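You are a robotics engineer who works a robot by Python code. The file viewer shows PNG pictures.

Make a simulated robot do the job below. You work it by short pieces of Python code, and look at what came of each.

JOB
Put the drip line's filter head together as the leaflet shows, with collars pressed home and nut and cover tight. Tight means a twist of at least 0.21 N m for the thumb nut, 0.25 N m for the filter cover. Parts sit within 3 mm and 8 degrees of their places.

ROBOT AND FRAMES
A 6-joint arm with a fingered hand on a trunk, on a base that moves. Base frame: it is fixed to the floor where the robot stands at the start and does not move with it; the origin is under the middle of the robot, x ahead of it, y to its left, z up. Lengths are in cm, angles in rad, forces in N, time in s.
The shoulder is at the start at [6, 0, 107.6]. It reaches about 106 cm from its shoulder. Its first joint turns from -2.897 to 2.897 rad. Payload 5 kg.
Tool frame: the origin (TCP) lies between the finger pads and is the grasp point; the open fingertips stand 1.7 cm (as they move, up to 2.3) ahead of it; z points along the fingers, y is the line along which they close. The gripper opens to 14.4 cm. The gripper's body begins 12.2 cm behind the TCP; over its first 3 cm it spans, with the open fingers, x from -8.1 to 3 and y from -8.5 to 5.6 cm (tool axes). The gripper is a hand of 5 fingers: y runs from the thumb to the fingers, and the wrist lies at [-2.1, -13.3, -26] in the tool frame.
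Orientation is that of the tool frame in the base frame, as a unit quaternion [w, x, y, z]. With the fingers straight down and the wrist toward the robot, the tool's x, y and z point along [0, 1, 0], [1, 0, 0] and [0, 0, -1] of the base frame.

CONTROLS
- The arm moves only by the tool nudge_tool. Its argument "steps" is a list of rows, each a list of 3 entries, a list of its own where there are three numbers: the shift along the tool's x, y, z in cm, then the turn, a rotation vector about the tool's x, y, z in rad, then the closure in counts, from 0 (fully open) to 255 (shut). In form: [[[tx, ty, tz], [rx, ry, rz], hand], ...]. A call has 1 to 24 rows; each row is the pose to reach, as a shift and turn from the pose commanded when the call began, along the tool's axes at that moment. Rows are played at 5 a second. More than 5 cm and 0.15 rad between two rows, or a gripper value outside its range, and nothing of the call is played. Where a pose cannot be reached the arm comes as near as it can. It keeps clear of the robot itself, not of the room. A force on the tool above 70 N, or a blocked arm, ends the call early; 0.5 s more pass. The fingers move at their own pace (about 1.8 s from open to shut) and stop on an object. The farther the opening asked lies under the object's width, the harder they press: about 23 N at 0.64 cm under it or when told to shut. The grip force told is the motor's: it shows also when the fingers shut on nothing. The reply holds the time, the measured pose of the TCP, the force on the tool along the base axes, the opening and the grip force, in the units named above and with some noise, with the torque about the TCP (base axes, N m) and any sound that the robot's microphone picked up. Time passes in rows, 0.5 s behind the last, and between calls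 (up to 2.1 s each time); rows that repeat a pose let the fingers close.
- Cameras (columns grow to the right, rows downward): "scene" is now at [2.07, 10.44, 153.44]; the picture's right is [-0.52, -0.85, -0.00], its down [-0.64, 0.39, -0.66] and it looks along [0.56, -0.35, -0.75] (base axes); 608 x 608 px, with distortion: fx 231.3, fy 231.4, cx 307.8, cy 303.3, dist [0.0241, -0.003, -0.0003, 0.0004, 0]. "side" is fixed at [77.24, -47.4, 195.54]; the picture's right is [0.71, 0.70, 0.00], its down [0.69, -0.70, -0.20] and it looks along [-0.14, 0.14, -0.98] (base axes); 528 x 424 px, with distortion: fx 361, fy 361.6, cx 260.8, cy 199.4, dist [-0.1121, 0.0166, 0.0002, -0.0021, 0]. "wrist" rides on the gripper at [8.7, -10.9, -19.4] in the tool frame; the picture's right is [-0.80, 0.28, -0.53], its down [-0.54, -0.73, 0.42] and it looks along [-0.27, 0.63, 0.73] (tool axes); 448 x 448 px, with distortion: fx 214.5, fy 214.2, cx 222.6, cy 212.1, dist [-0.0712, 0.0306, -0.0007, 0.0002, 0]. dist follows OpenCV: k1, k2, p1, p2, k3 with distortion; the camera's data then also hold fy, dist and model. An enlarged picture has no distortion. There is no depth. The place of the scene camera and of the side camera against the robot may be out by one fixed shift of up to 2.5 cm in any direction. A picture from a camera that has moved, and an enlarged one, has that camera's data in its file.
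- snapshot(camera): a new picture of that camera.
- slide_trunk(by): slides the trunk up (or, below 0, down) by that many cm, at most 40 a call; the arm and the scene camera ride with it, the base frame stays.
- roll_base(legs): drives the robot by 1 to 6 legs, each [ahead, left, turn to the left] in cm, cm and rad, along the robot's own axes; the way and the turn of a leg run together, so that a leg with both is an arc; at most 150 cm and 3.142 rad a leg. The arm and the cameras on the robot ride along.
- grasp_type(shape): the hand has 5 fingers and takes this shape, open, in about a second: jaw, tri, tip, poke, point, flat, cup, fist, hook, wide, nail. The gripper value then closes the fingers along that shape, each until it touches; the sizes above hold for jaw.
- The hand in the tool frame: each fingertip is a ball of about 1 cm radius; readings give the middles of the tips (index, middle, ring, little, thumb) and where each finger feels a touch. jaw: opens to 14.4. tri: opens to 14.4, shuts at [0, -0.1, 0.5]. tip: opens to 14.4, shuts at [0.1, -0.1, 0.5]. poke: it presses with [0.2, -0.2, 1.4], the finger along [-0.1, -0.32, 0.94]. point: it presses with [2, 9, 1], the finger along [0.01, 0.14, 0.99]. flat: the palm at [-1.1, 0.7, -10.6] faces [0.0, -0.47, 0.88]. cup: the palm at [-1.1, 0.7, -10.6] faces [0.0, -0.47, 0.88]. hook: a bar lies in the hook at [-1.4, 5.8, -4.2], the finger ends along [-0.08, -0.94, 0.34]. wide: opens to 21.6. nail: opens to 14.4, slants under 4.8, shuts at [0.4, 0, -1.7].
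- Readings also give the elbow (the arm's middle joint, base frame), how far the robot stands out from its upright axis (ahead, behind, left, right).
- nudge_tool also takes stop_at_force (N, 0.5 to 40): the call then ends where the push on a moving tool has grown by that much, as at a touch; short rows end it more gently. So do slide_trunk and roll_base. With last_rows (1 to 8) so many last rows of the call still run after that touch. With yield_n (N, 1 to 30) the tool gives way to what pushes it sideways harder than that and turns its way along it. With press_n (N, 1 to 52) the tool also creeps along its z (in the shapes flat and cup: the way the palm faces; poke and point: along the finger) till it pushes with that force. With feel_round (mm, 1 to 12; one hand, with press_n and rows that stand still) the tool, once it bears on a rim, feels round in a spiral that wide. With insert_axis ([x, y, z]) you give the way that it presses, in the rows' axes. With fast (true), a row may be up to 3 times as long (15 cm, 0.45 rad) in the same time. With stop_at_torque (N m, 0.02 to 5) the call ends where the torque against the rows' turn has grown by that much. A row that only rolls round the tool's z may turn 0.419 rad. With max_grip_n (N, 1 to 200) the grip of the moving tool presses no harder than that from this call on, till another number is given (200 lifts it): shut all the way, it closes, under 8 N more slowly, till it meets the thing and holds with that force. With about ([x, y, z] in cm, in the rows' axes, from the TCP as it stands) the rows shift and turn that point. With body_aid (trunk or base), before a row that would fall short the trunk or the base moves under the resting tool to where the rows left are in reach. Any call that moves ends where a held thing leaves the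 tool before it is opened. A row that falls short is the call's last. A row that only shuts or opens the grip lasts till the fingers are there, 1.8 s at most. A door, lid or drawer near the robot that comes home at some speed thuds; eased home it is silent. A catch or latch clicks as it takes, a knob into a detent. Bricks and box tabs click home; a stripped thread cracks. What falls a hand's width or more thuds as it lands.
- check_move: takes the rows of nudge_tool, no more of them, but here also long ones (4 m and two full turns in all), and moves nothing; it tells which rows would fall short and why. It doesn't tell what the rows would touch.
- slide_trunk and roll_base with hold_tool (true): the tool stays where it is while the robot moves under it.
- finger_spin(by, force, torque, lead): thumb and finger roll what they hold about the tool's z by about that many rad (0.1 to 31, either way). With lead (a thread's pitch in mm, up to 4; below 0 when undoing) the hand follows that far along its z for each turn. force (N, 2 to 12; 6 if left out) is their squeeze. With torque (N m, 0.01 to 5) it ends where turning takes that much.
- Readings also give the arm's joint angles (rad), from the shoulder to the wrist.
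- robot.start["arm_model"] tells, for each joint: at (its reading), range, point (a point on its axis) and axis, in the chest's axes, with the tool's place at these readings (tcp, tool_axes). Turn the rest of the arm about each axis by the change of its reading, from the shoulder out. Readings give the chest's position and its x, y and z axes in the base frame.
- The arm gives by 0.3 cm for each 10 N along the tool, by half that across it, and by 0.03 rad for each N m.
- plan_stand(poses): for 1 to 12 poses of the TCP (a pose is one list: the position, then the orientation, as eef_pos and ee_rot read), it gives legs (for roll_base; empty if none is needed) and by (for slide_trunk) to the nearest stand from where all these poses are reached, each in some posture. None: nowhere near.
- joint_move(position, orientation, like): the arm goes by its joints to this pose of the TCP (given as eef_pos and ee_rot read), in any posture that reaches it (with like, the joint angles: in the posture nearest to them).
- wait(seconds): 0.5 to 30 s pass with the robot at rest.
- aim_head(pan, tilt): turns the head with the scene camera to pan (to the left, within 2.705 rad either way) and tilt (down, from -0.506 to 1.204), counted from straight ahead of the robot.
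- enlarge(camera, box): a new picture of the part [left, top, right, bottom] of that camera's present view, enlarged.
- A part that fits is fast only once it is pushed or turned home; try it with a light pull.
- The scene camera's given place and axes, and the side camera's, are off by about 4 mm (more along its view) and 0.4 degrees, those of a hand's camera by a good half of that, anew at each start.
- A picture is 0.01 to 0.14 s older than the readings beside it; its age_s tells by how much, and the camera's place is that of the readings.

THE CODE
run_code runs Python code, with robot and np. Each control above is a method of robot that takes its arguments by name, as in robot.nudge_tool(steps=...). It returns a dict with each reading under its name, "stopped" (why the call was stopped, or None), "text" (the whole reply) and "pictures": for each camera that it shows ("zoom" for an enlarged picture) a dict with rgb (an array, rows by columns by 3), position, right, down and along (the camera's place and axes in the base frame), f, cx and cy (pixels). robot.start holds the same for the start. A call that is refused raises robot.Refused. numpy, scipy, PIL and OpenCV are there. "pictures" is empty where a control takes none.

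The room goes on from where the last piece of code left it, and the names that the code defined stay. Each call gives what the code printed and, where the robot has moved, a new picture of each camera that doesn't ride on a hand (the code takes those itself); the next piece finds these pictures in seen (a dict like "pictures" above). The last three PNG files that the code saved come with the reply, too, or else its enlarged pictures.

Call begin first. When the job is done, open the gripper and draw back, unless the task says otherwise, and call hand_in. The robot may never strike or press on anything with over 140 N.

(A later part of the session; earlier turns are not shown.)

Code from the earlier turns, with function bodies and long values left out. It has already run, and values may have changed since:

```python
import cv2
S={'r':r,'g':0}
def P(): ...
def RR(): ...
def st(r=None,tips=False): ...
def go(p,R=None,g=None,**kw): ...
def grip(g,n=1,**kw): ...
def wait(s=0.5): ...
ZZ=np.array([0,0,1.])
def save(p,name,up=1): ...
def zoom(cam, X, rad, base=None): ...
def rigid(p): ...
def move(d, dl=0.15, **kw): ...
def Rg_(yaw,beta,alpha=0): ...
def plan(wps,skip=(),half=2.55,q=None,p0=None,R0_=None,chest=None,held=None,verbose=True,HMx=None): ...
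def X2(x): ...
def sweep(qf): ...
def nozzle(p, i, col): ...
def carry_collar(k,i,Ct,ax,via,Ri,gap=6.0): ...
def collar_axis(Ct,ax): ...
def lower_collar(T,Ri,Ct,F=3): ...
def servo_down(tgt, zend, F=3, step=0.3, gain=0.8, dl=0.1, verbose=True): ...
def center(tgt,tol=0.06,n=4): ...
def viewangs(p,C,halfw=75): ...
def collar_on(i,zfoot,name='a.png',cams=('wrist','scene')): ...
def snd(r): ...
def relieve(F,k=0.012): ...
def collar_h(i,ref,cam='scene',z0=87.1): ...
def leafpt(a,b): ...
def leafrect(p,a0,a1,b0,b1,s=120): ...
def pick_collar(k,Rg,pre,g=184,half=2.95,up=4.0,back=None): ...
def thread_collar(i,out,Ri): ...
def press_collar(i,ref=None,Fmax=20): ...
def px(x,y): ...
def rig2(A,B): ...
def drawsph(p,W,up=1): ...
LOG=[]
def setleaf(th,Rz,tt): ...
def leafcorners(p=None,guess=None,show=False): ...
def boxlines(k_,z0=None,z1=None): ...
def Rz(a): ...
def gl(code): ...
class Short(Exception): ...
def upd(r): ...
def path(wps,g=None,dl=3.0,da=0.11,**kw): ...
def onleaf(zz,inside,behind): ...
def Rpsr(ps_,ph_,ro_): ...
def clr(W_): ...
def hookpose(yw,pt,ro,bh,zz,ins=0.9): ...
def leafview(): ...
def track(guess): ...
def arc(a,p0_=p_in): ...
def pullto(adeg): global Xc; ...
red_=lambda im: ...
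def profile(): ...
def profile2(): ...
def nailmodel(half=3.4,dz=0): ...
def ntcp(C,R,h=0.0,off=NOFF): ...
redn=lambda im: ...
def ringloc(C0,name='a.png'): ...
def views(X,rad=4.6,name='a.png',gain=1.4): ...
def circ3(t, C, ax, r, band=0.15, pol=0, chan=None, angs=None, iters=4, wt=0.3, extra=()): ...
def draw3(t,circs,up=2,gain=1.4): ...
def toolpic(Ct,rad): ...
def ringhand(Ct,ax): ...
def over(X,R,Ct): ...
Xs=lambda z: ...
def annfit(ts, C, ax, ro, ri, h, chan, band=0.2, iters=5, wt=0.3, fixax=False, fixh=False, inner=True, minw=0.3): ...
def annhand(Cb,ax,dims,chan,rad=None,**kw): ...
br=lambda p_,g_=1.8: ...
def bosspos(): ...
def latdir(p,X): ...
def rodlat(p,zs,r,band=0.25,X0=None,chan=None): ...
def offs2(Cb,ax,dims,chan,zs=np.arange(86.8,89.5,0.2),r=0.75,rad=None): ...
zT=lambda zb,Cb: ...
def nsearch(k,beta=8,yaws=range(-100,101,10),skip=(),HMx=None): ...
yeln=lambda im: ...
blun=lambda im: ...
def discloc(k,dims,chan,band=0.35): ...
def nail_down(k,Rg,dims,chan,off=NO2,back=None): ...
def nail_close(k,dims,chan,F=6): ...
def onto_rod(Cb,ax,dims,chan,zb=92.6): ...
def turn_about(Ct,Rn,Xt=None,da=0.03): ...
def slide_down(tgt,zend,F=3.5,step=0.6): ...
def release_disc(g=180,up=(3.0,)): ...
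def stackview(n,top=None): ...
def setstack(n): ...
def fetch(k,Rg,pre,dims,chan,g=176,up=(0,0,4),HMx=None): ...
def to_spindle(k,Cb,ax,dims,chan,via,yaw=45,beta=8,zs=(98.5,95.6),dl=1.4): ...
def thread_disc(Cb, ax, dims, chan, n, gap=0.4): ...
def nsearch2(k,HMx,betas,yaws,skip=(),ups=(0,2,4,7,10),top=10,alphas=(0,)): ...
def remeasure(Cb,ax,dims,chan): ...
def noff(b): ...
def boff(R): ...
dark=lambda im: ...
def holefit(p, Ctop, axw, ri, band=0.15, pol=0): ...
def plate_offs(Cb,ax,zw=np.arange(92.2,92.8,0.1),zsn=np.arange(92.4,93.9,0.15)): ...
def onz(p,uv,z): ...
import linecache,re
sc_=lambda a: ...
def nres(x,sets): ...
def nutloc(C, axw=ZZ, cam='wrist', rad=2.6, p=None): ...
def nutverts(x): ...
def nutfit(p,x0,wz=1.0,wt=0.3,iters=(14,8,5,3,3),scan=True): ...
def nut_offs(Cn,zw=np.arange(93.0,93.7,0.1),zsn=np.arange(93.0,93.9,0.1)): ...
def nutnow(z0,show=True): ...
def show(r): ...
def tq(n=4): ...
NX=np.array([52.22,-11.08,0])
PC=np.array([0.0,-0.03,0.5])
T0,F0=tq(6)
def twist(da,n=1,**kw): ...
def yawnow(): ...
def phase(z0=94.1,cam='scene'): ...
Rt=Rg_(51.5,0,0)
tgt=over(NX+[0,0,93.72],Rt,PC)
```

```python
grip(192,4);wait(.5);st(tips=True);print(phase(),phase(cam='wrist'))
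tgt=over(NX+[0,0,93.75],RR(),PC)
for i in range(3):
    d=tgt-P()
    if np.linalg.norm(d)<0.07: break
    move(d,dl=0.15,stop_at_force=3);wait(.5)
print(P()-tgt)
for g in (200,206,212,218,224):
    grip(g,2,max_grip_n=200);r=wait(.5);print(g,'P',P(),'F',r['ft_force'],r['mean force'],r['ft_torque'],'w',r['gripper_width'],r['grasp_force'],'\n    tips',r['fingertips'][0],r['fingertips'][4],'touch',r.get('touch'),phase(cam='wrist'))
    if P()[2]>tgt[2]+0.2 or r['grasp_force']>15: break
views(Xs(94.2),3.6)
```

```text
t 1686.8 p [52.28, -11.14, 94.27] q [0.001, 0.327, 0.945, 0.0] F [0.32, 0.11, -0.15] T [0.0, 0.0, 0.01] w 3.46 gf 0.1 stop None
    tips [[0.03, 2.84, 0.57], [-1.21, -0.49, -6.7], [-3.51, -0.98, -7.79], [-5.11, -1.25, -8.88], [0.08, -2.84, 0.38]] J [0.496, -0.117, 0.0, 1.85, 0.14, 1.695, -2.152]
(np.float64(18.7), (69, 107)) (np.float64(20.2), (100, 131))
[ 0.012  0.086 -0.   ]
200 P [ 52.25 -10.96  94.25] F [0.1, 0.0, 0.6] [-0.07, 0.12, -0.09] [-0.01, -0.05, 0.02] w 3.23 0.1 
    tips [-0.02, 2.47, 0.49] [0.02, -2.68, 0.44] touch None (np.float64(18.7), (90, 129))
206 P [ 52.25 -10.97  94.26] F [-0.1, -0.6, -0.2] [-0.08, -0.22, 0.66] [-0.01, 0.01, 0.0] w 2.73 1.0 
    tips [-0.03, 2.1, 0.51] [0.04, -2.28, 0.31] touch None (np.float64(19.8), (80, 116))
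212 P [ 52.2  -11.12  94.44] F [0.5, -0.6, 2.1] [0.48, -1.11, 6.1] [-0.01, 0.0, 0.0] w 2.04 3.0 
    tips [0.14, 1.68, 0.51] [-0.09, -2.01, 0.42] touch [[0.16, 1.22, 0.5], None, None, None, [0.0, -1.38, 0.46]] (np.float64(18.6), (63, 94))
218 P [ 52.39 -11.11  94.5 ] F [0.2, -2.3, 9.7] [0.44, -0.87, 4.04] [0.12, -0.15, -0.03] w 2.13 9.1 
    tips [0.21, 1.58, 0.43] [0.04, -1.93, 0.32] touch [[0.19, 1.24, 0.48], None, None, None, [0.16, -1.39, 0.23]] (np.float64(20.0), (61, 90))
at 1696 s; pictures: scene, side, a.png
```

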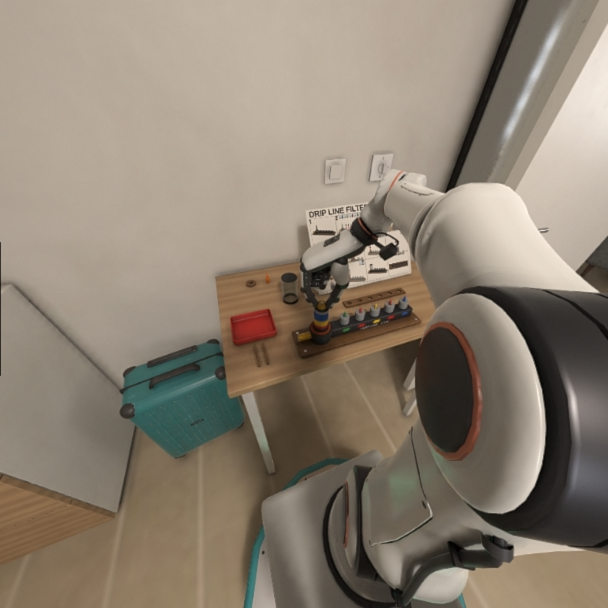

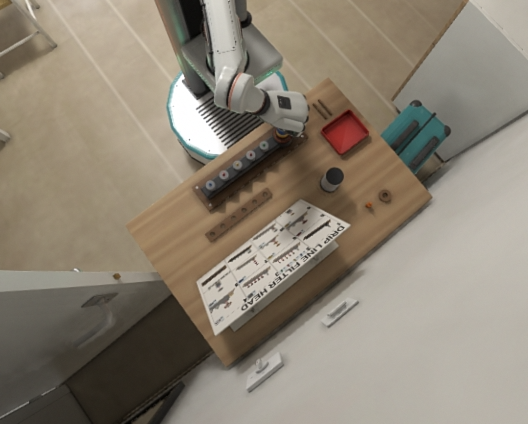

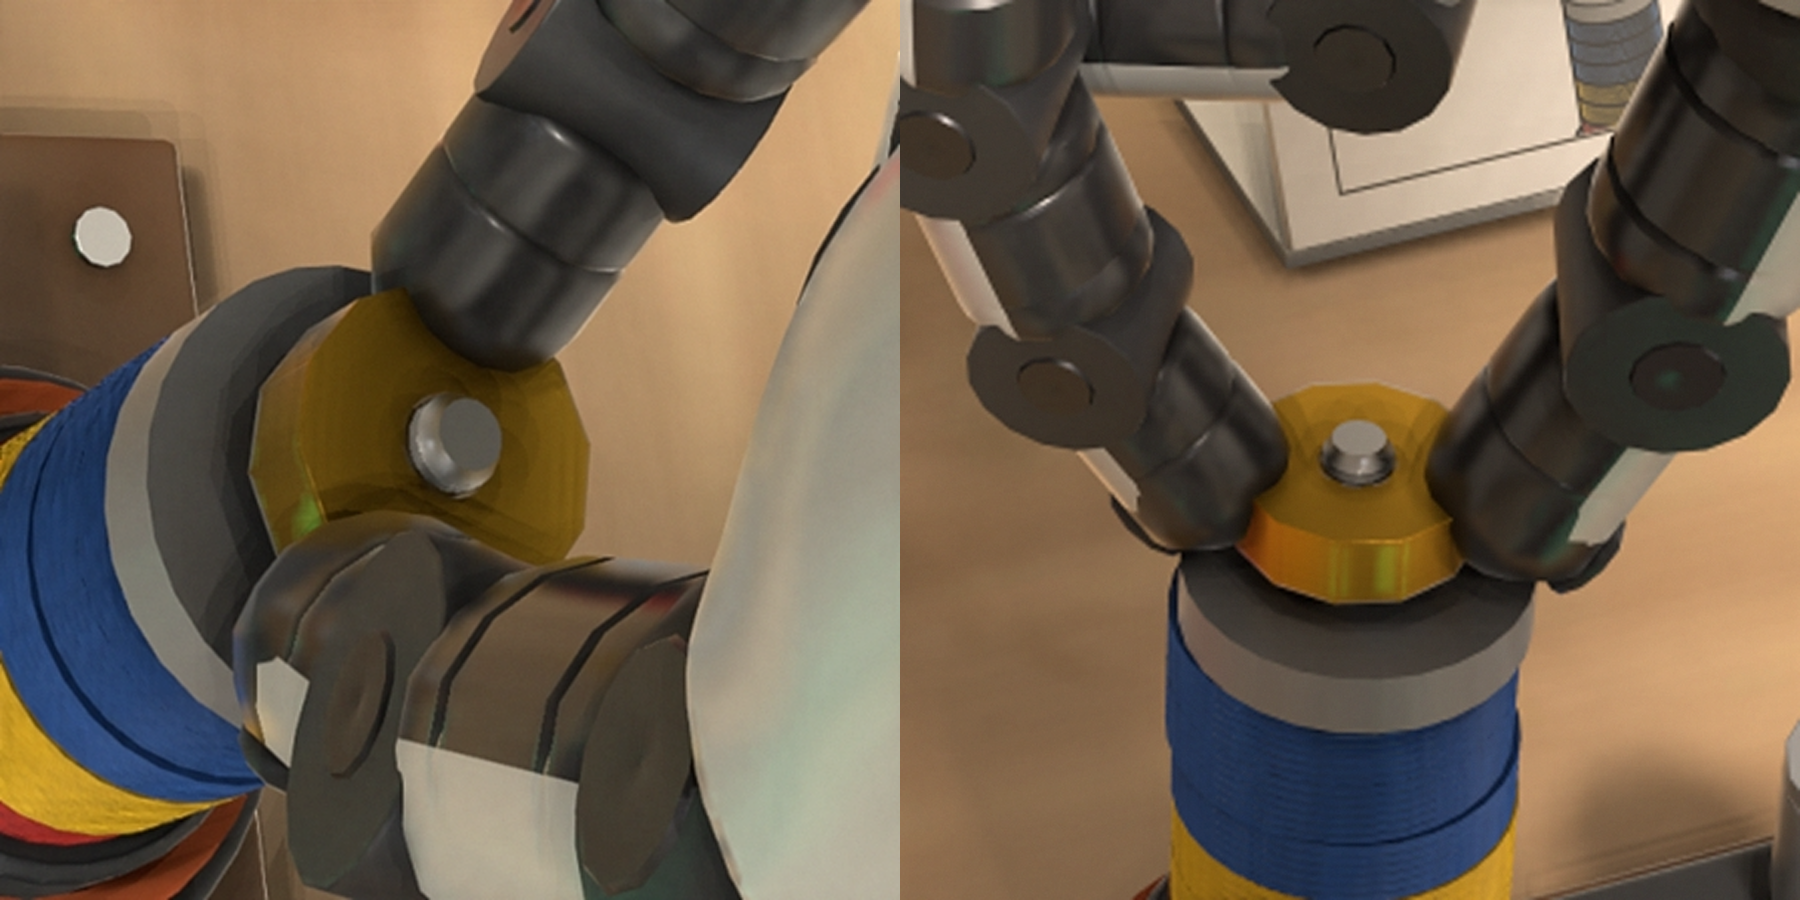

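```python
grip(255,4,max_grip_n=200);wait(.5)
def tqs(n=6):
    T=[];F=[]
    for i in range(n): r=wait(.5);T.append(r['ft_torque']);F.append(r['mean force'])
    T=np.array(T);return T[:,2].mean()-0.015,T[:,2].std(),np.abs(T[:,:2]).max(),np.mean(F,0)
def trow():
    m,sd,mx,F=tqs();r=S['r'];ph=phase(cam='wrist')[0];print('yaw %.1f'%yawnow(),'Tz %.3f sd %.3f xy %.2f'%(m,sd,mx),F.round(1),'z %.2f'%P()[2],'w',r['gripper_width'],r['grasp_force'],'tips',r['fingertips'][0],r['fingertips'][4],'phase',ph,'rel %.1f'%((ph-yawnow()+15)%30-15),[l for l in r['text'].split('\n') if 'sound' in l or 'heard' in l]);return m
trow()
for i in range(11):
    r=twist(0.08,2)
    if r['stopped']: print(r['stopped']);break
    if trow()>0.25: break
views(Xs(94.2),3.6)
```

```text
yaw 51.8 Tz 0.032 sd 0.060 xy 0.25 [ 0.6 -0.9  7.7] z 94.54 w 1.73 22.6 tips [0.04, 1.51, 0.48] [-0.25, -1.88, 0.3] phase 21.6 rel -0.2 []
yaw 47.4 Tz 0.017 sd 0.043 xy 0.48 [ 0.5 -0.3  9. ] z 94.52 w 1.72 23.0 tips [0.04, 1.51, 0.48] [-0.27, -1.89, 0.33] phase 19.0 rel 1.6 []
yaw 42.7 Tz 0.007 sd 0.059 xy 0.21 [ 0.3 -0.   8.3] z 94.61 w 1.67 22.6 tips [0.36, 1.56, 0.47] [-0.38, -1.68, 0.38] phase 17.2 rel 4.5 []
yaw 38.2 Tz 0.008 sd 0.015 xy 0.15 [-0.8 -0.5  6.8] z 94.58 w 1.65 23.2 tips [0.36, 1.56, 0.47] [-0.65, -1.74, 0.27] phase 16.6 rel 8.4 []
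yaw 33.4 Tz -0.002 sd 0.026 xy 0.27 [-1.  -0.2  8.7] z 94.59 w 1.68 23.2 tips [0.4, 1.46, 0.45] [-0.73, -1.74, 0.23] phase 15.4 rel 12.0 []
yaw 29.0 Tz 0.005 sd 0.015 xy 0.15 [0.5 1.3 8.9] z 94.59 w 1.65 23.4 tips [0.4, 1.46, 0.45] [-0.73, -1.74, 0.23] phase 12.1 rel 13.1 []
yaw 24.5 Tz 0.025 sd 0.016 xy 0.34 [-1.   0.2  8.4] z 94.69 w 1.63 23.2 tips [0.4, 1.46, 0.45] [-0.79, -1.7, 0.17] phase 7.9 rel 13.4 []
yaw 20.0 Tz 0.030 sd 0.030 xy 0.67 [-0.5 -0.1  6.9] z 94.69 w 1.63 23.7 tips [0.4, 1.46, 0.45] [-0.79, -1.7, 0.17] phase 3.8 rel 13.8 []
yaw 15.1 Tz 0.042 sd 0.023 xy 0.31 [-0.5 -0.1  6.8] z 94.69 w 1.63 23.4 tips [0.4, 1.46, 0.45] [-0.79, -1.7, 0.17] phase 29.5 rel 14.4 []
yaw 10.4 Tz 0.048 sd 0.034 xy 1.12 [-0.2  0.2  6.7] z 94.69 w 1.63 22.8 tips [0.4, 1.46, 0.45] [-0.79, -1.7, 0.17] phase 25.4 rel -15.0 []
yaw 6.0 Tz 0.028 sd 0.011 xy 0.72 [-0.8 -0.4  6.8] z 94.68 w 1.63 22.8 tips [0.4, 1.46, 0.45] [-0.83, -1.67, 0.17] phase 21.7 rel -14.3 []
yaw 1.3 Tz 0.047 sd 0.023 xy 0.62 [-0.6  0.6  7.5] z 94.67 w 1.63 22.9 tips [0.36, 1.45, 0.46] [-0.88, -1.77, 0.24] phase 15.3 rel 14.0 []
at 1742 s; pictures: scene, side, a.png
```

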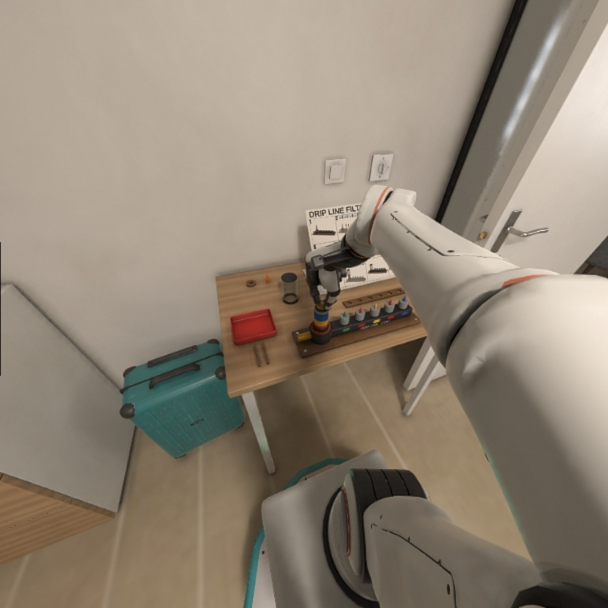

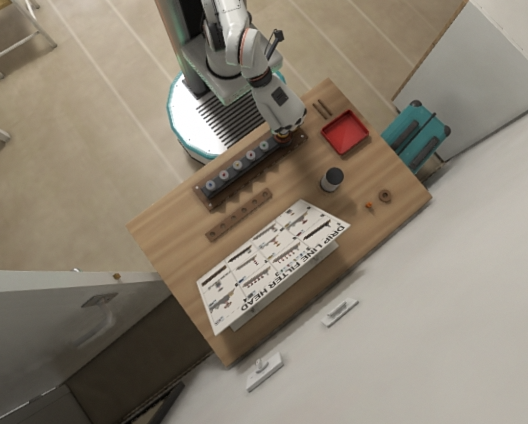

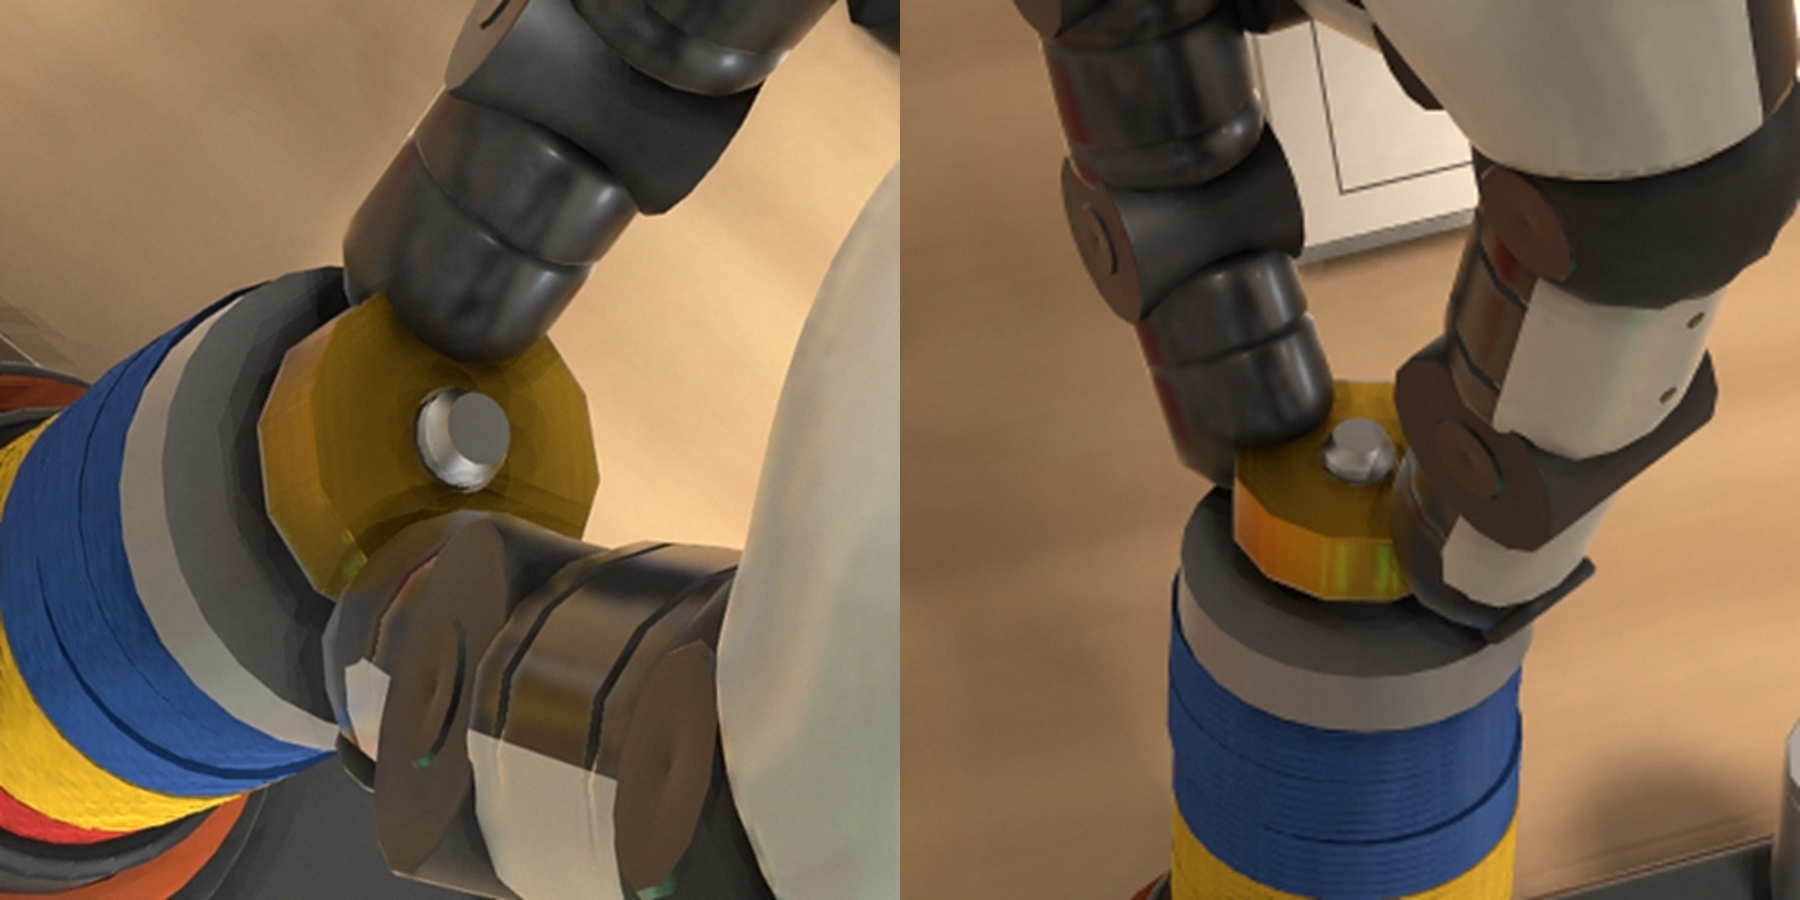

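```python
grip(180,4);wait(.5);print(phase(cam='wrist'))
r=move([0,0,3],dl=0.5,stop_at_force=3)
Rv=Rg_(45,0,0);go(over(NX+[0,0,98],Rv,PC),Rv,dl=1,da=0.1);wait(.5)
o=nutnow(94.05,show=False)
# a low, level view with the wrist camera
Rl=Rg_(40,-35,0);pl_=np.array([49.5,-11.5,99.0])
print(plan([(pl_,Rl)],half=3.2))
pb=zoom('scene',Xs(93.3),1.5);pw=rigid(zoom('wrist',Xs(93.3),2.4))
cs=[(Xs(92.65),ZZ,1.99),(Xs(94.45),ZZ,0.28)]
save(np.hstack([cv2.resize(draw3(p_,cs,gain=1.6),(900,900)) for p_ in (pw,pb)]),'a.png')
```

```text
(np.float64(15.3), (96, 128))
wrist nut top [ 52.287 -11.054  94.083] z on axis 94.194 tilt [0.049 0.01 ] phase 16.0 (95, 129) plate [ 52.519 -11.048] (0.022, 61, 0.77)
scene nut top [ 52.536 -11.337  93.793] z on axis 94.107 tilt [ 0.025 -0.022] phase 15.3 (69, 109) plate [ 52.118 -11.132] (0.028, 57, 0.58)
0 ok  err 0.0 step 0.09 J6 1.05 marg 0.31 hand [('stud', 2.9), ('stack', 4.2), ('rod', 5.2)] arm [('table', 24.3), ('stud', 26.1)] [ 0.41 -0.69  2.26  0.29  1.05 -1.93]
True
at 1749 s; pictures: scene, side, a.png
```

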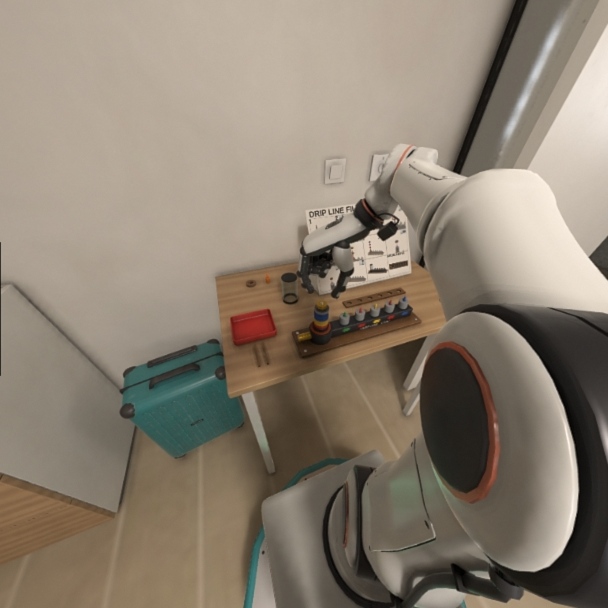

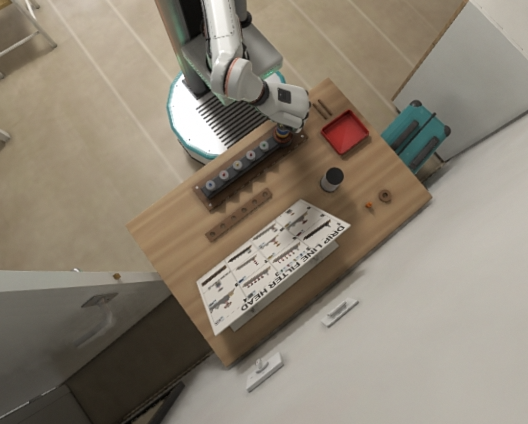

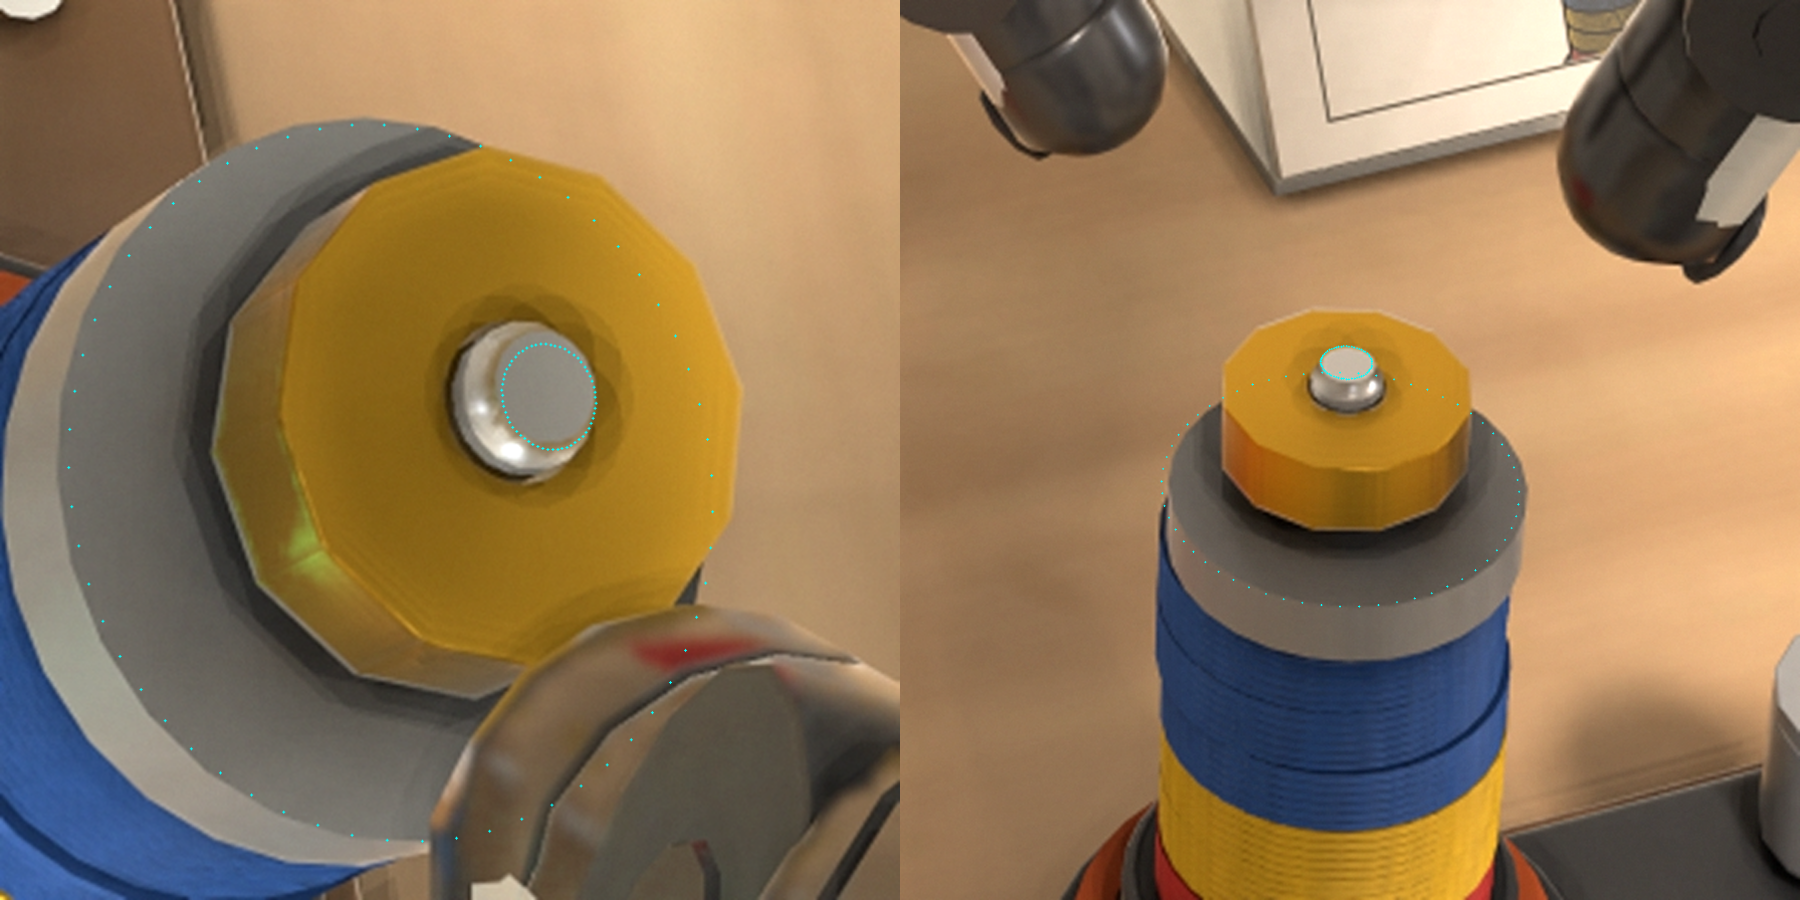

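```python
def stroke(y0,y1,ztcp=94.5,step=0.15,lim=0.25,n=5,F=200):
    Rt=Rg_(y0,0,0);S['g']=186
    if P()[2]<95.5 and abs(yawnow()-y0)>3: move([0,0,95.8-P()[2]],dl=0.5)
    go(over(NX+[0,0,95.3],Rt,PC),Rt,dl=1,da=0.12);tgt=over(NX+[0,0,ztcp-0.5],Rt,PC)
    servo_down(tgt,tgt[2],F=2.5,step=0.5,dl=0.2,verbose=False);center(tgt,tol=0.07);wait(.5);print('open: yaw %.1f'%yawnow(),P(),'phase',phase(cam='wrist')[0])
    grip(200,1);grip(255,5,max_grip_n=F);m=trow()
    while yawnow()-np.degrees(step)>y1-1 and m<lim:
        r=twist(step,max(1,int(np.ceil(step/0.05))))
        if r['stopped']: print(r['stopped']);break
        m=trow()
    return m
m=stroke(84,-4);views(Xs(94.2),3.6)
```

```text
open: yaw 83.9 [ 52.31 -11.09  94.37] phase 15.6
yaw 83.7 Tz -0.047 sd 0.028 xy 0.31 [-0.7 -0.7  8.2] z 94.68 w 1.51 23.5 tips [0.45, 1.44, 0.59] [-0.39, -1.76, 0.31] phase 12.1 rel -11.6 []
yaw 75.5 Tz -0.015 sd 0.012 xy 0.16 [-1.  -0.4  7.9] z 94.66 w 1.49 23.2 tips [0.45, 1.44, 0.59] [-0.61, -1.7, 0.32] phase 10.9 rel -4.6 []
yaw 66.8 Tz 0.022 sd 0.027 xy 0.33 [-0.5 -0.1  7.3] z 94.66 w 1.47 23.1 tips [0.45, 1.44, 0.59] [-0.86, -1.72, 0.32] phase 6.0 rel -0.8 []
yaw 58.4 Tz 0.083 sd 0.012 xy 0.07 [-1.3  0.7  7.1] z 94.66 w 1.46 22.6 tips [0.45, 1.44, 0.59] [-0.91, -1.54, 0.24] phase 4.6 rel 6.2 []
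yaw 50.2 Tz 0.220 sd 0.052 xy 0.12 [-2.8  2.4  7.5] z 94.74 w 1.27 23.2 tips [0.26, 1.5, 0.43] [-1.01, -1.72, 0.33] phase 29.3 rel 9.1 []
yaw 41.7 Tz 0.300 sd 0.024 xy 0.12 [-2.2  2.7  7.3] z 94.73 w 1.29 23.0 tips [0.2, 1.32, 0.53] [-1.01, -1.72, 0.33] phase 17.9 rel 6.2 []
at 1784 s; pictures: scene, side, a.png
```

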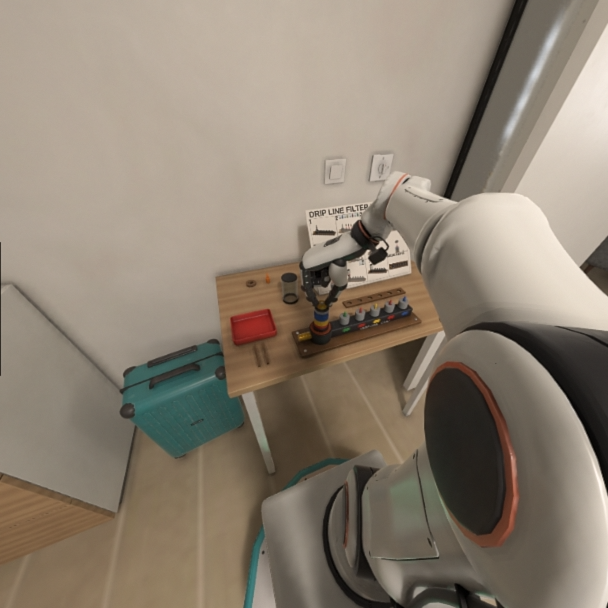

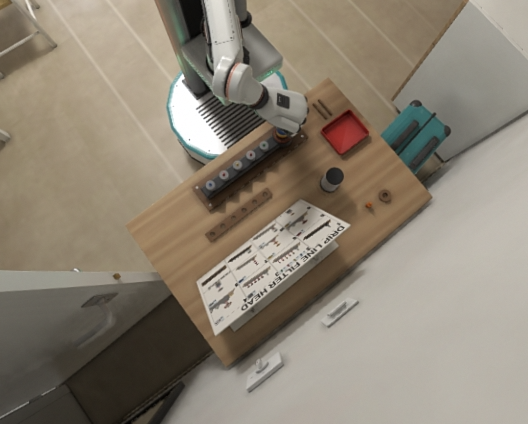

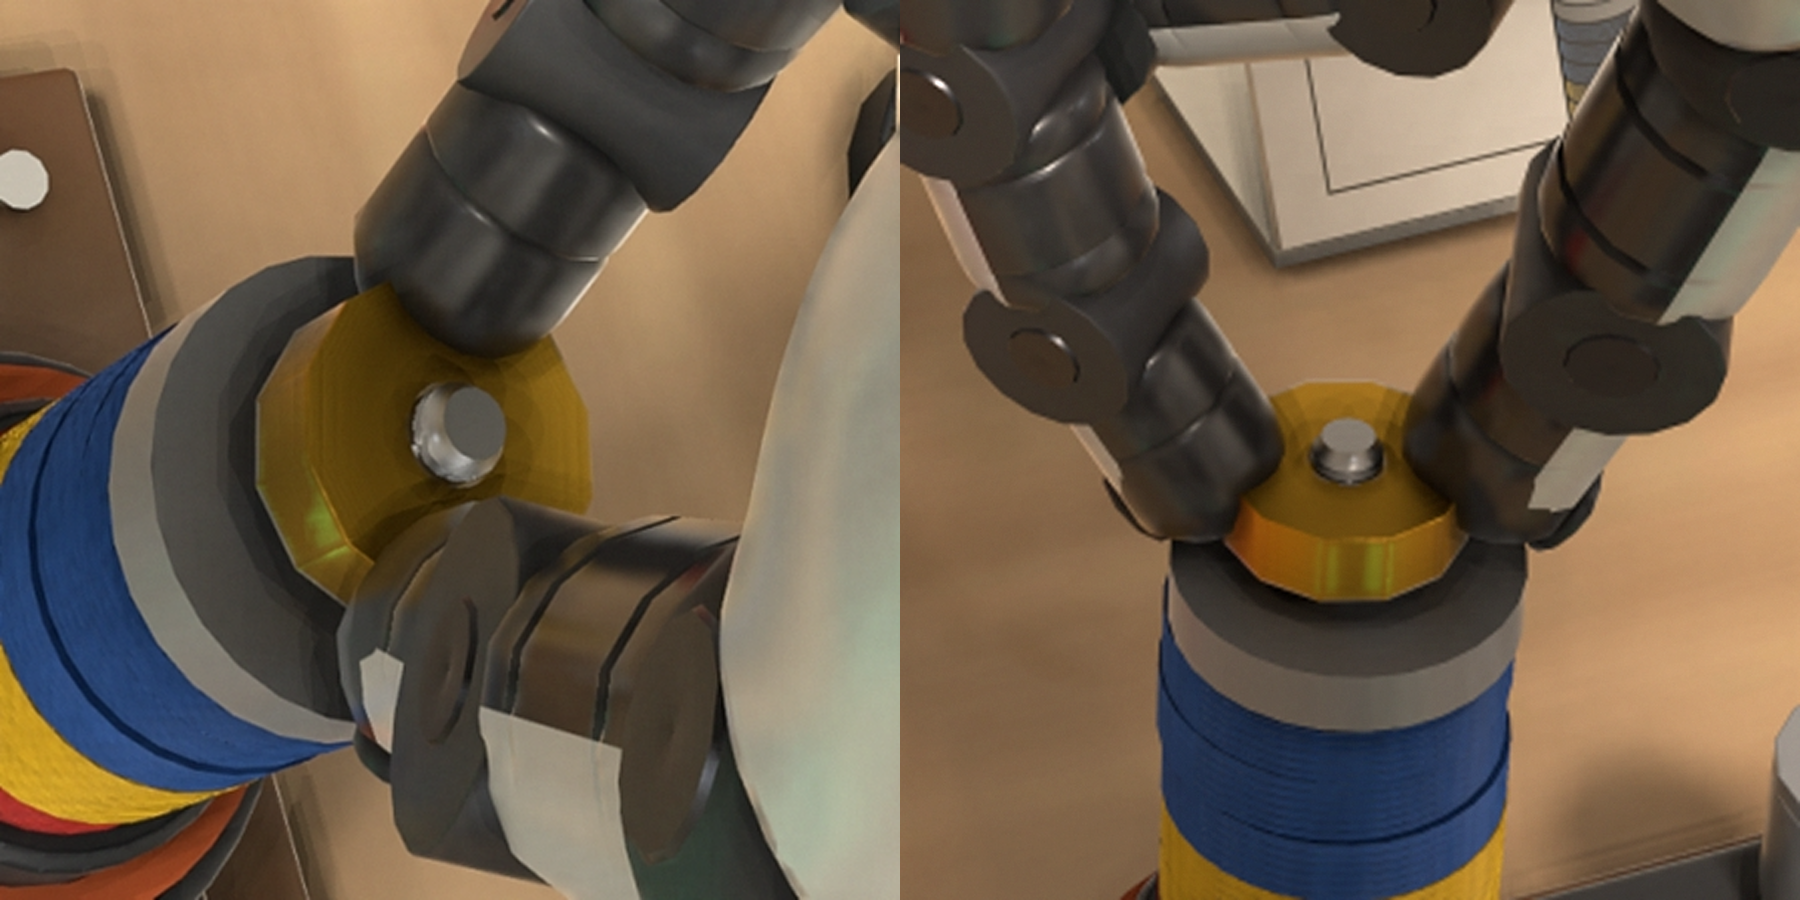

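```python
for i in range(2): trow()
print(S['r'].get('touch'))
keys_=set()
for t in LOG[-700:]:
    for l in t.split('\n'): keys_.add(l.split(':')[0])
print(keys_)
print([l for t in LOG for l in t.split('\n') if re.search('sound|heard|crack|click|thud',l)][-8:])
```

```text
yaw 41.7 Tz 0.243 sd 0.027 xy 0.11 [-2.9  3.2  7.1] z 94.73 w 1.3 23.3 tips [0.2, 1.32, 0.53] [-1.01, -1.72, 0.33] phase 19.1 rel 7.4 []
yaw 41.5 Tz 0.192 sd 0.032 xy 0.11 [-3.4  3.6  6.9] z 94.61 w 1.34 23.5 tips [0.2, 1.32, 0.53] [-1.04, -1.71, 0.2] phase 18.8 rel 7.3 []
[[-0.04, 1.17, 0.52], None, None, None, [-0.85, -1.24, 0.45]]
{'ft_force', 'head pan, tilt', 'chest axes', 'eef_pos', 'chest position', "joints allow a turn about the tool's z of", 'stopped in row 1', 'grasp_force', 'stopped', 'mean force', 'fingertips', 'stopped in row 4', 'shape', 'stopped in row 3', 'fingers rolled', 'joint angles', 'ee_rot', 'elbow', 'stopped in row 2', 'time', 'stands out', 'robot x, y, heading', 'strokes', 'trunk travel left (down, up)', 'touch', 'gripper_width', 'ft_torque'}
['heard: snap', 'heard: snap']
at 1790 s; pictures: scene, side, 2876_zoom.png, 2884_zoom.png
```

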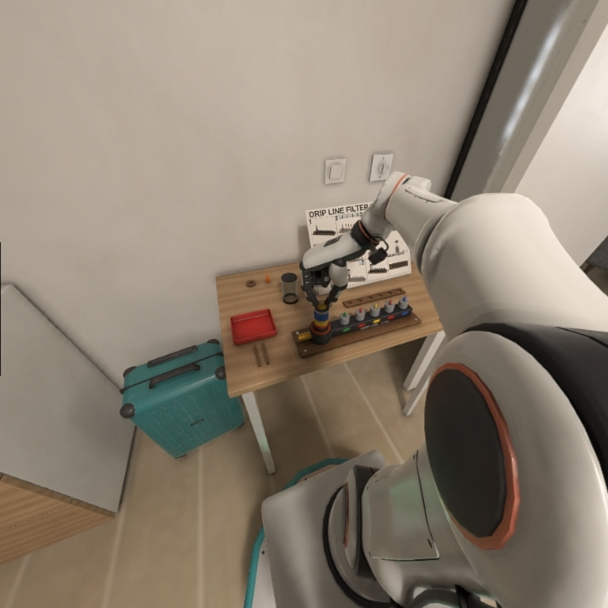

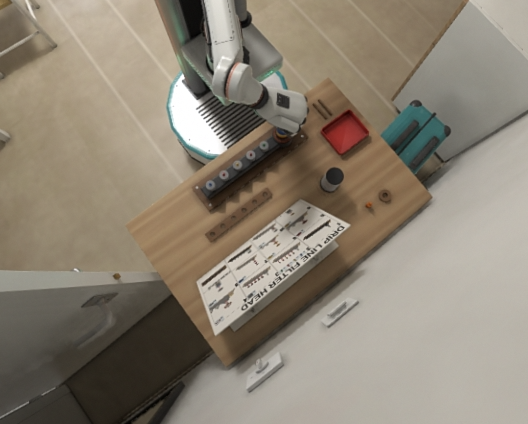

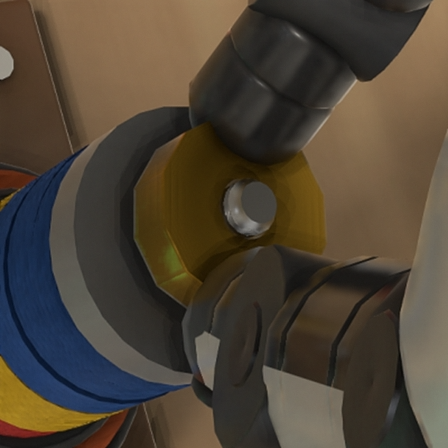

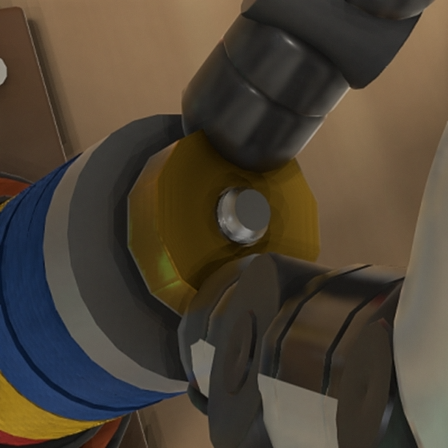

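```python
def trow2():
    m,sd,mx,F=tqs(3);r=S['r'];ph=phase(cam='wrist')[0];ps=phase()[0];print('yaw %.1f'%yawnow(),'Tz %.3f sd %.3f xy %.2f'%(m,sd,mx),F.round(1),'z %.2f'%P()[2],'tips',r['fingertips'][0],r['fingertips'][4],'phase',ph,ps,[l for t in LOG[-6:] for l in t.split('\n') if 'heard' in l]);return m
for i in range(6):
    r=twist(0.055,1);print('   right after',r['ft_torque'])
    if r['stopped']: print(r['stopped']);break
    if trow2()>0.32: break
views(Xs(94.2),3.6)
```

```text
right after [-0.13, 0.05, 0.23]
yaw 38.4 Tz 0.235 sd 0.024 xy 0.09 [-4.1  4.9  7. ] z 94.76 tips [0.2, 1.32, 0.53] [-1.17, -1.62, 0.17] phase 19.6 18.7 []
   right after [-0.05, 0.05, 0.25]
yaw 35.0 Tz 0.188 sd 0.117 xy 0.11 [-2.   4.7  6.9] z 94.68 tips [0.09, 1.49, 0.51] [-0.71, -1.48, 0.22] phase 19.4 18.5 []
   right after [-0.07, -0.04, 0.06]
yaw 31.3 Tz -0.048 sd 0.077 xy 0.10 [ 6.5 -6.7  7.2] z 94.62 tips [0.34, 1.61, 0.61] [-0.89, -1.44, 0.23] phase 18.5 20.0 []
   right after [0.2, -0.41, 0.15]
yaw 28.8 Tz 0.168 sd 0.025 xy 0.21 [10.1 -5.  20.9] z 95.35 tips [0.19, 0.81, 0.33] [-1.14, -0.82, 0.04] phase 20.7 15.9 []
   right after [0.12, -0.32, 0.33]
yaw 25.7 Tz 0.285 sd 0.008 xy 0.27 [11.  -2.5 19.9] z 95.34 tips [0.19, 0.81, 0.33] [-1.11, -0.74, -0.02] phase 20.4 14.0 []
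   right after [0.18, -0.37, 0.39]
yaw 22.8 Tz 0.345 sd 0.016 xy 0.39 [13.1 -1.  19.3] z 95.31 tips [0.19, 0.81, 0.33] [-1.27, -0.82, 0.0] phase 17.8 16.2 []
at 1802 s; pictures: scene, side, a.png
```

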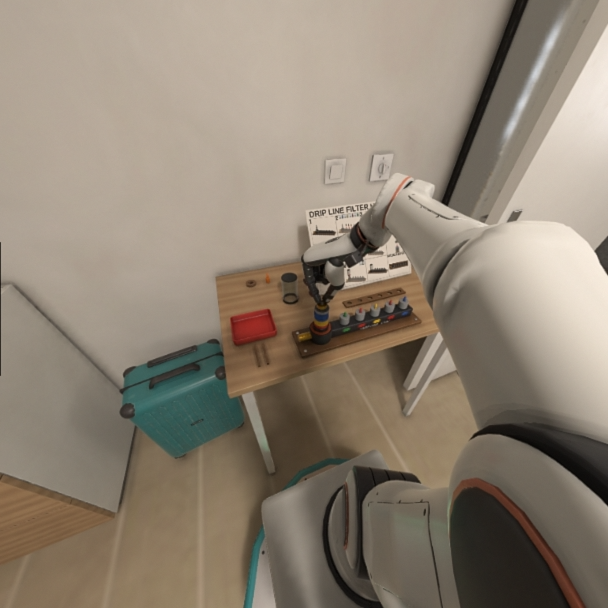

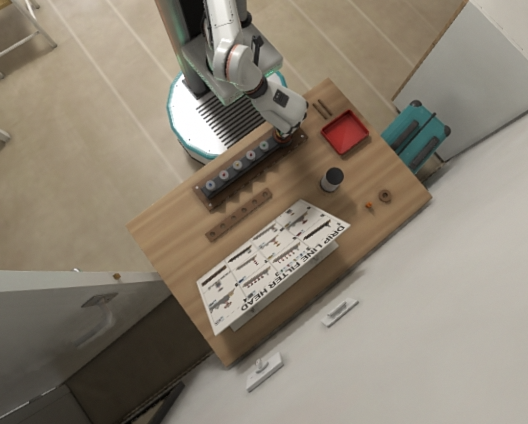

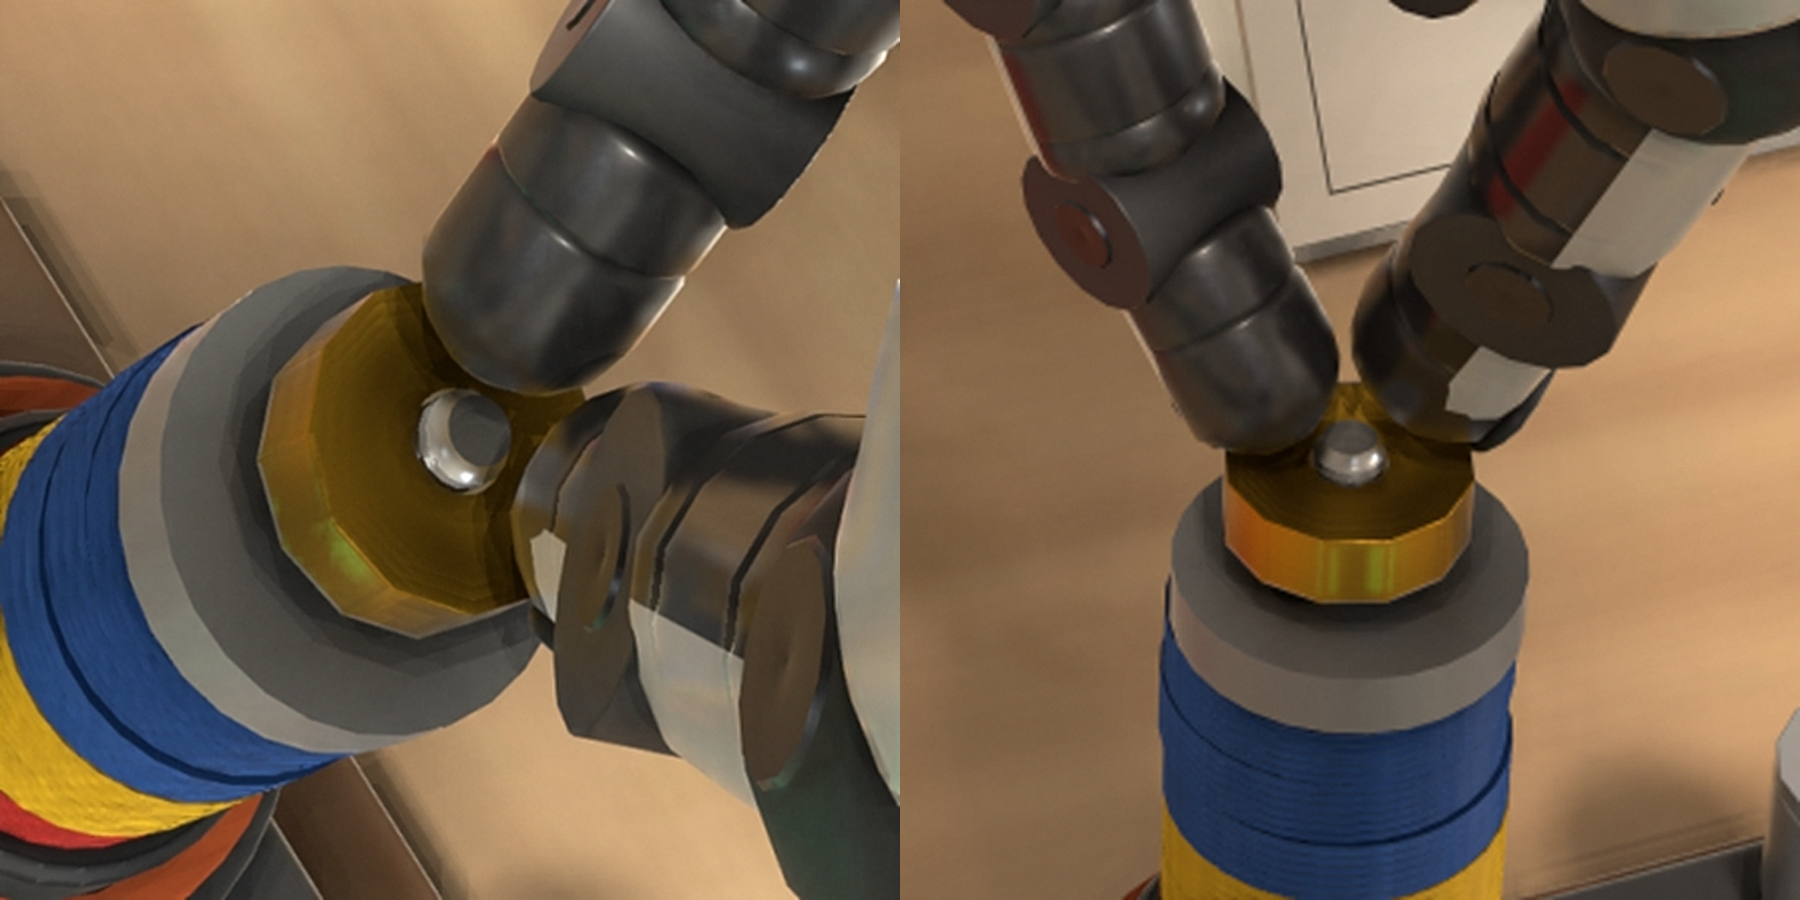

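```python
move([0,0,1.6],dl=0.4);grip(184,4);wait(.5);st()
Rv=Rg_(45,0,0);go(over(NX+[0,0,96.5],Rv,PC),Rv,dl=1,da=0.1);wait(.5)
o=nutnow(94.05)
```

```text
t 1806.3 p [52.63, -11.25, 95.56] q [0.004, 0.552, 0.834, 0.0] F [-0.11, -0.18, 0.0] T [-0.04, -0.02, 0.0] w 4.05 gf 0.1 stop None
wrist nut top [ 52.35  -10.951  94.108] z on axis 94.323 tilt [0.053 0.018] phase 19.0 (89, 114) plate [ 52.13  -11.234] (0.039, 62, 0.5)
scene nut top [ 52.575 -11.355  93.741] z on axis 94.091 tilt [ 0.019 -0.017] phase 19.3 (73, 108) plate [ 52.192 -11.196] (0.059, 57, 0.44)
at 1808 s; pictures: scene, side, a.png
```

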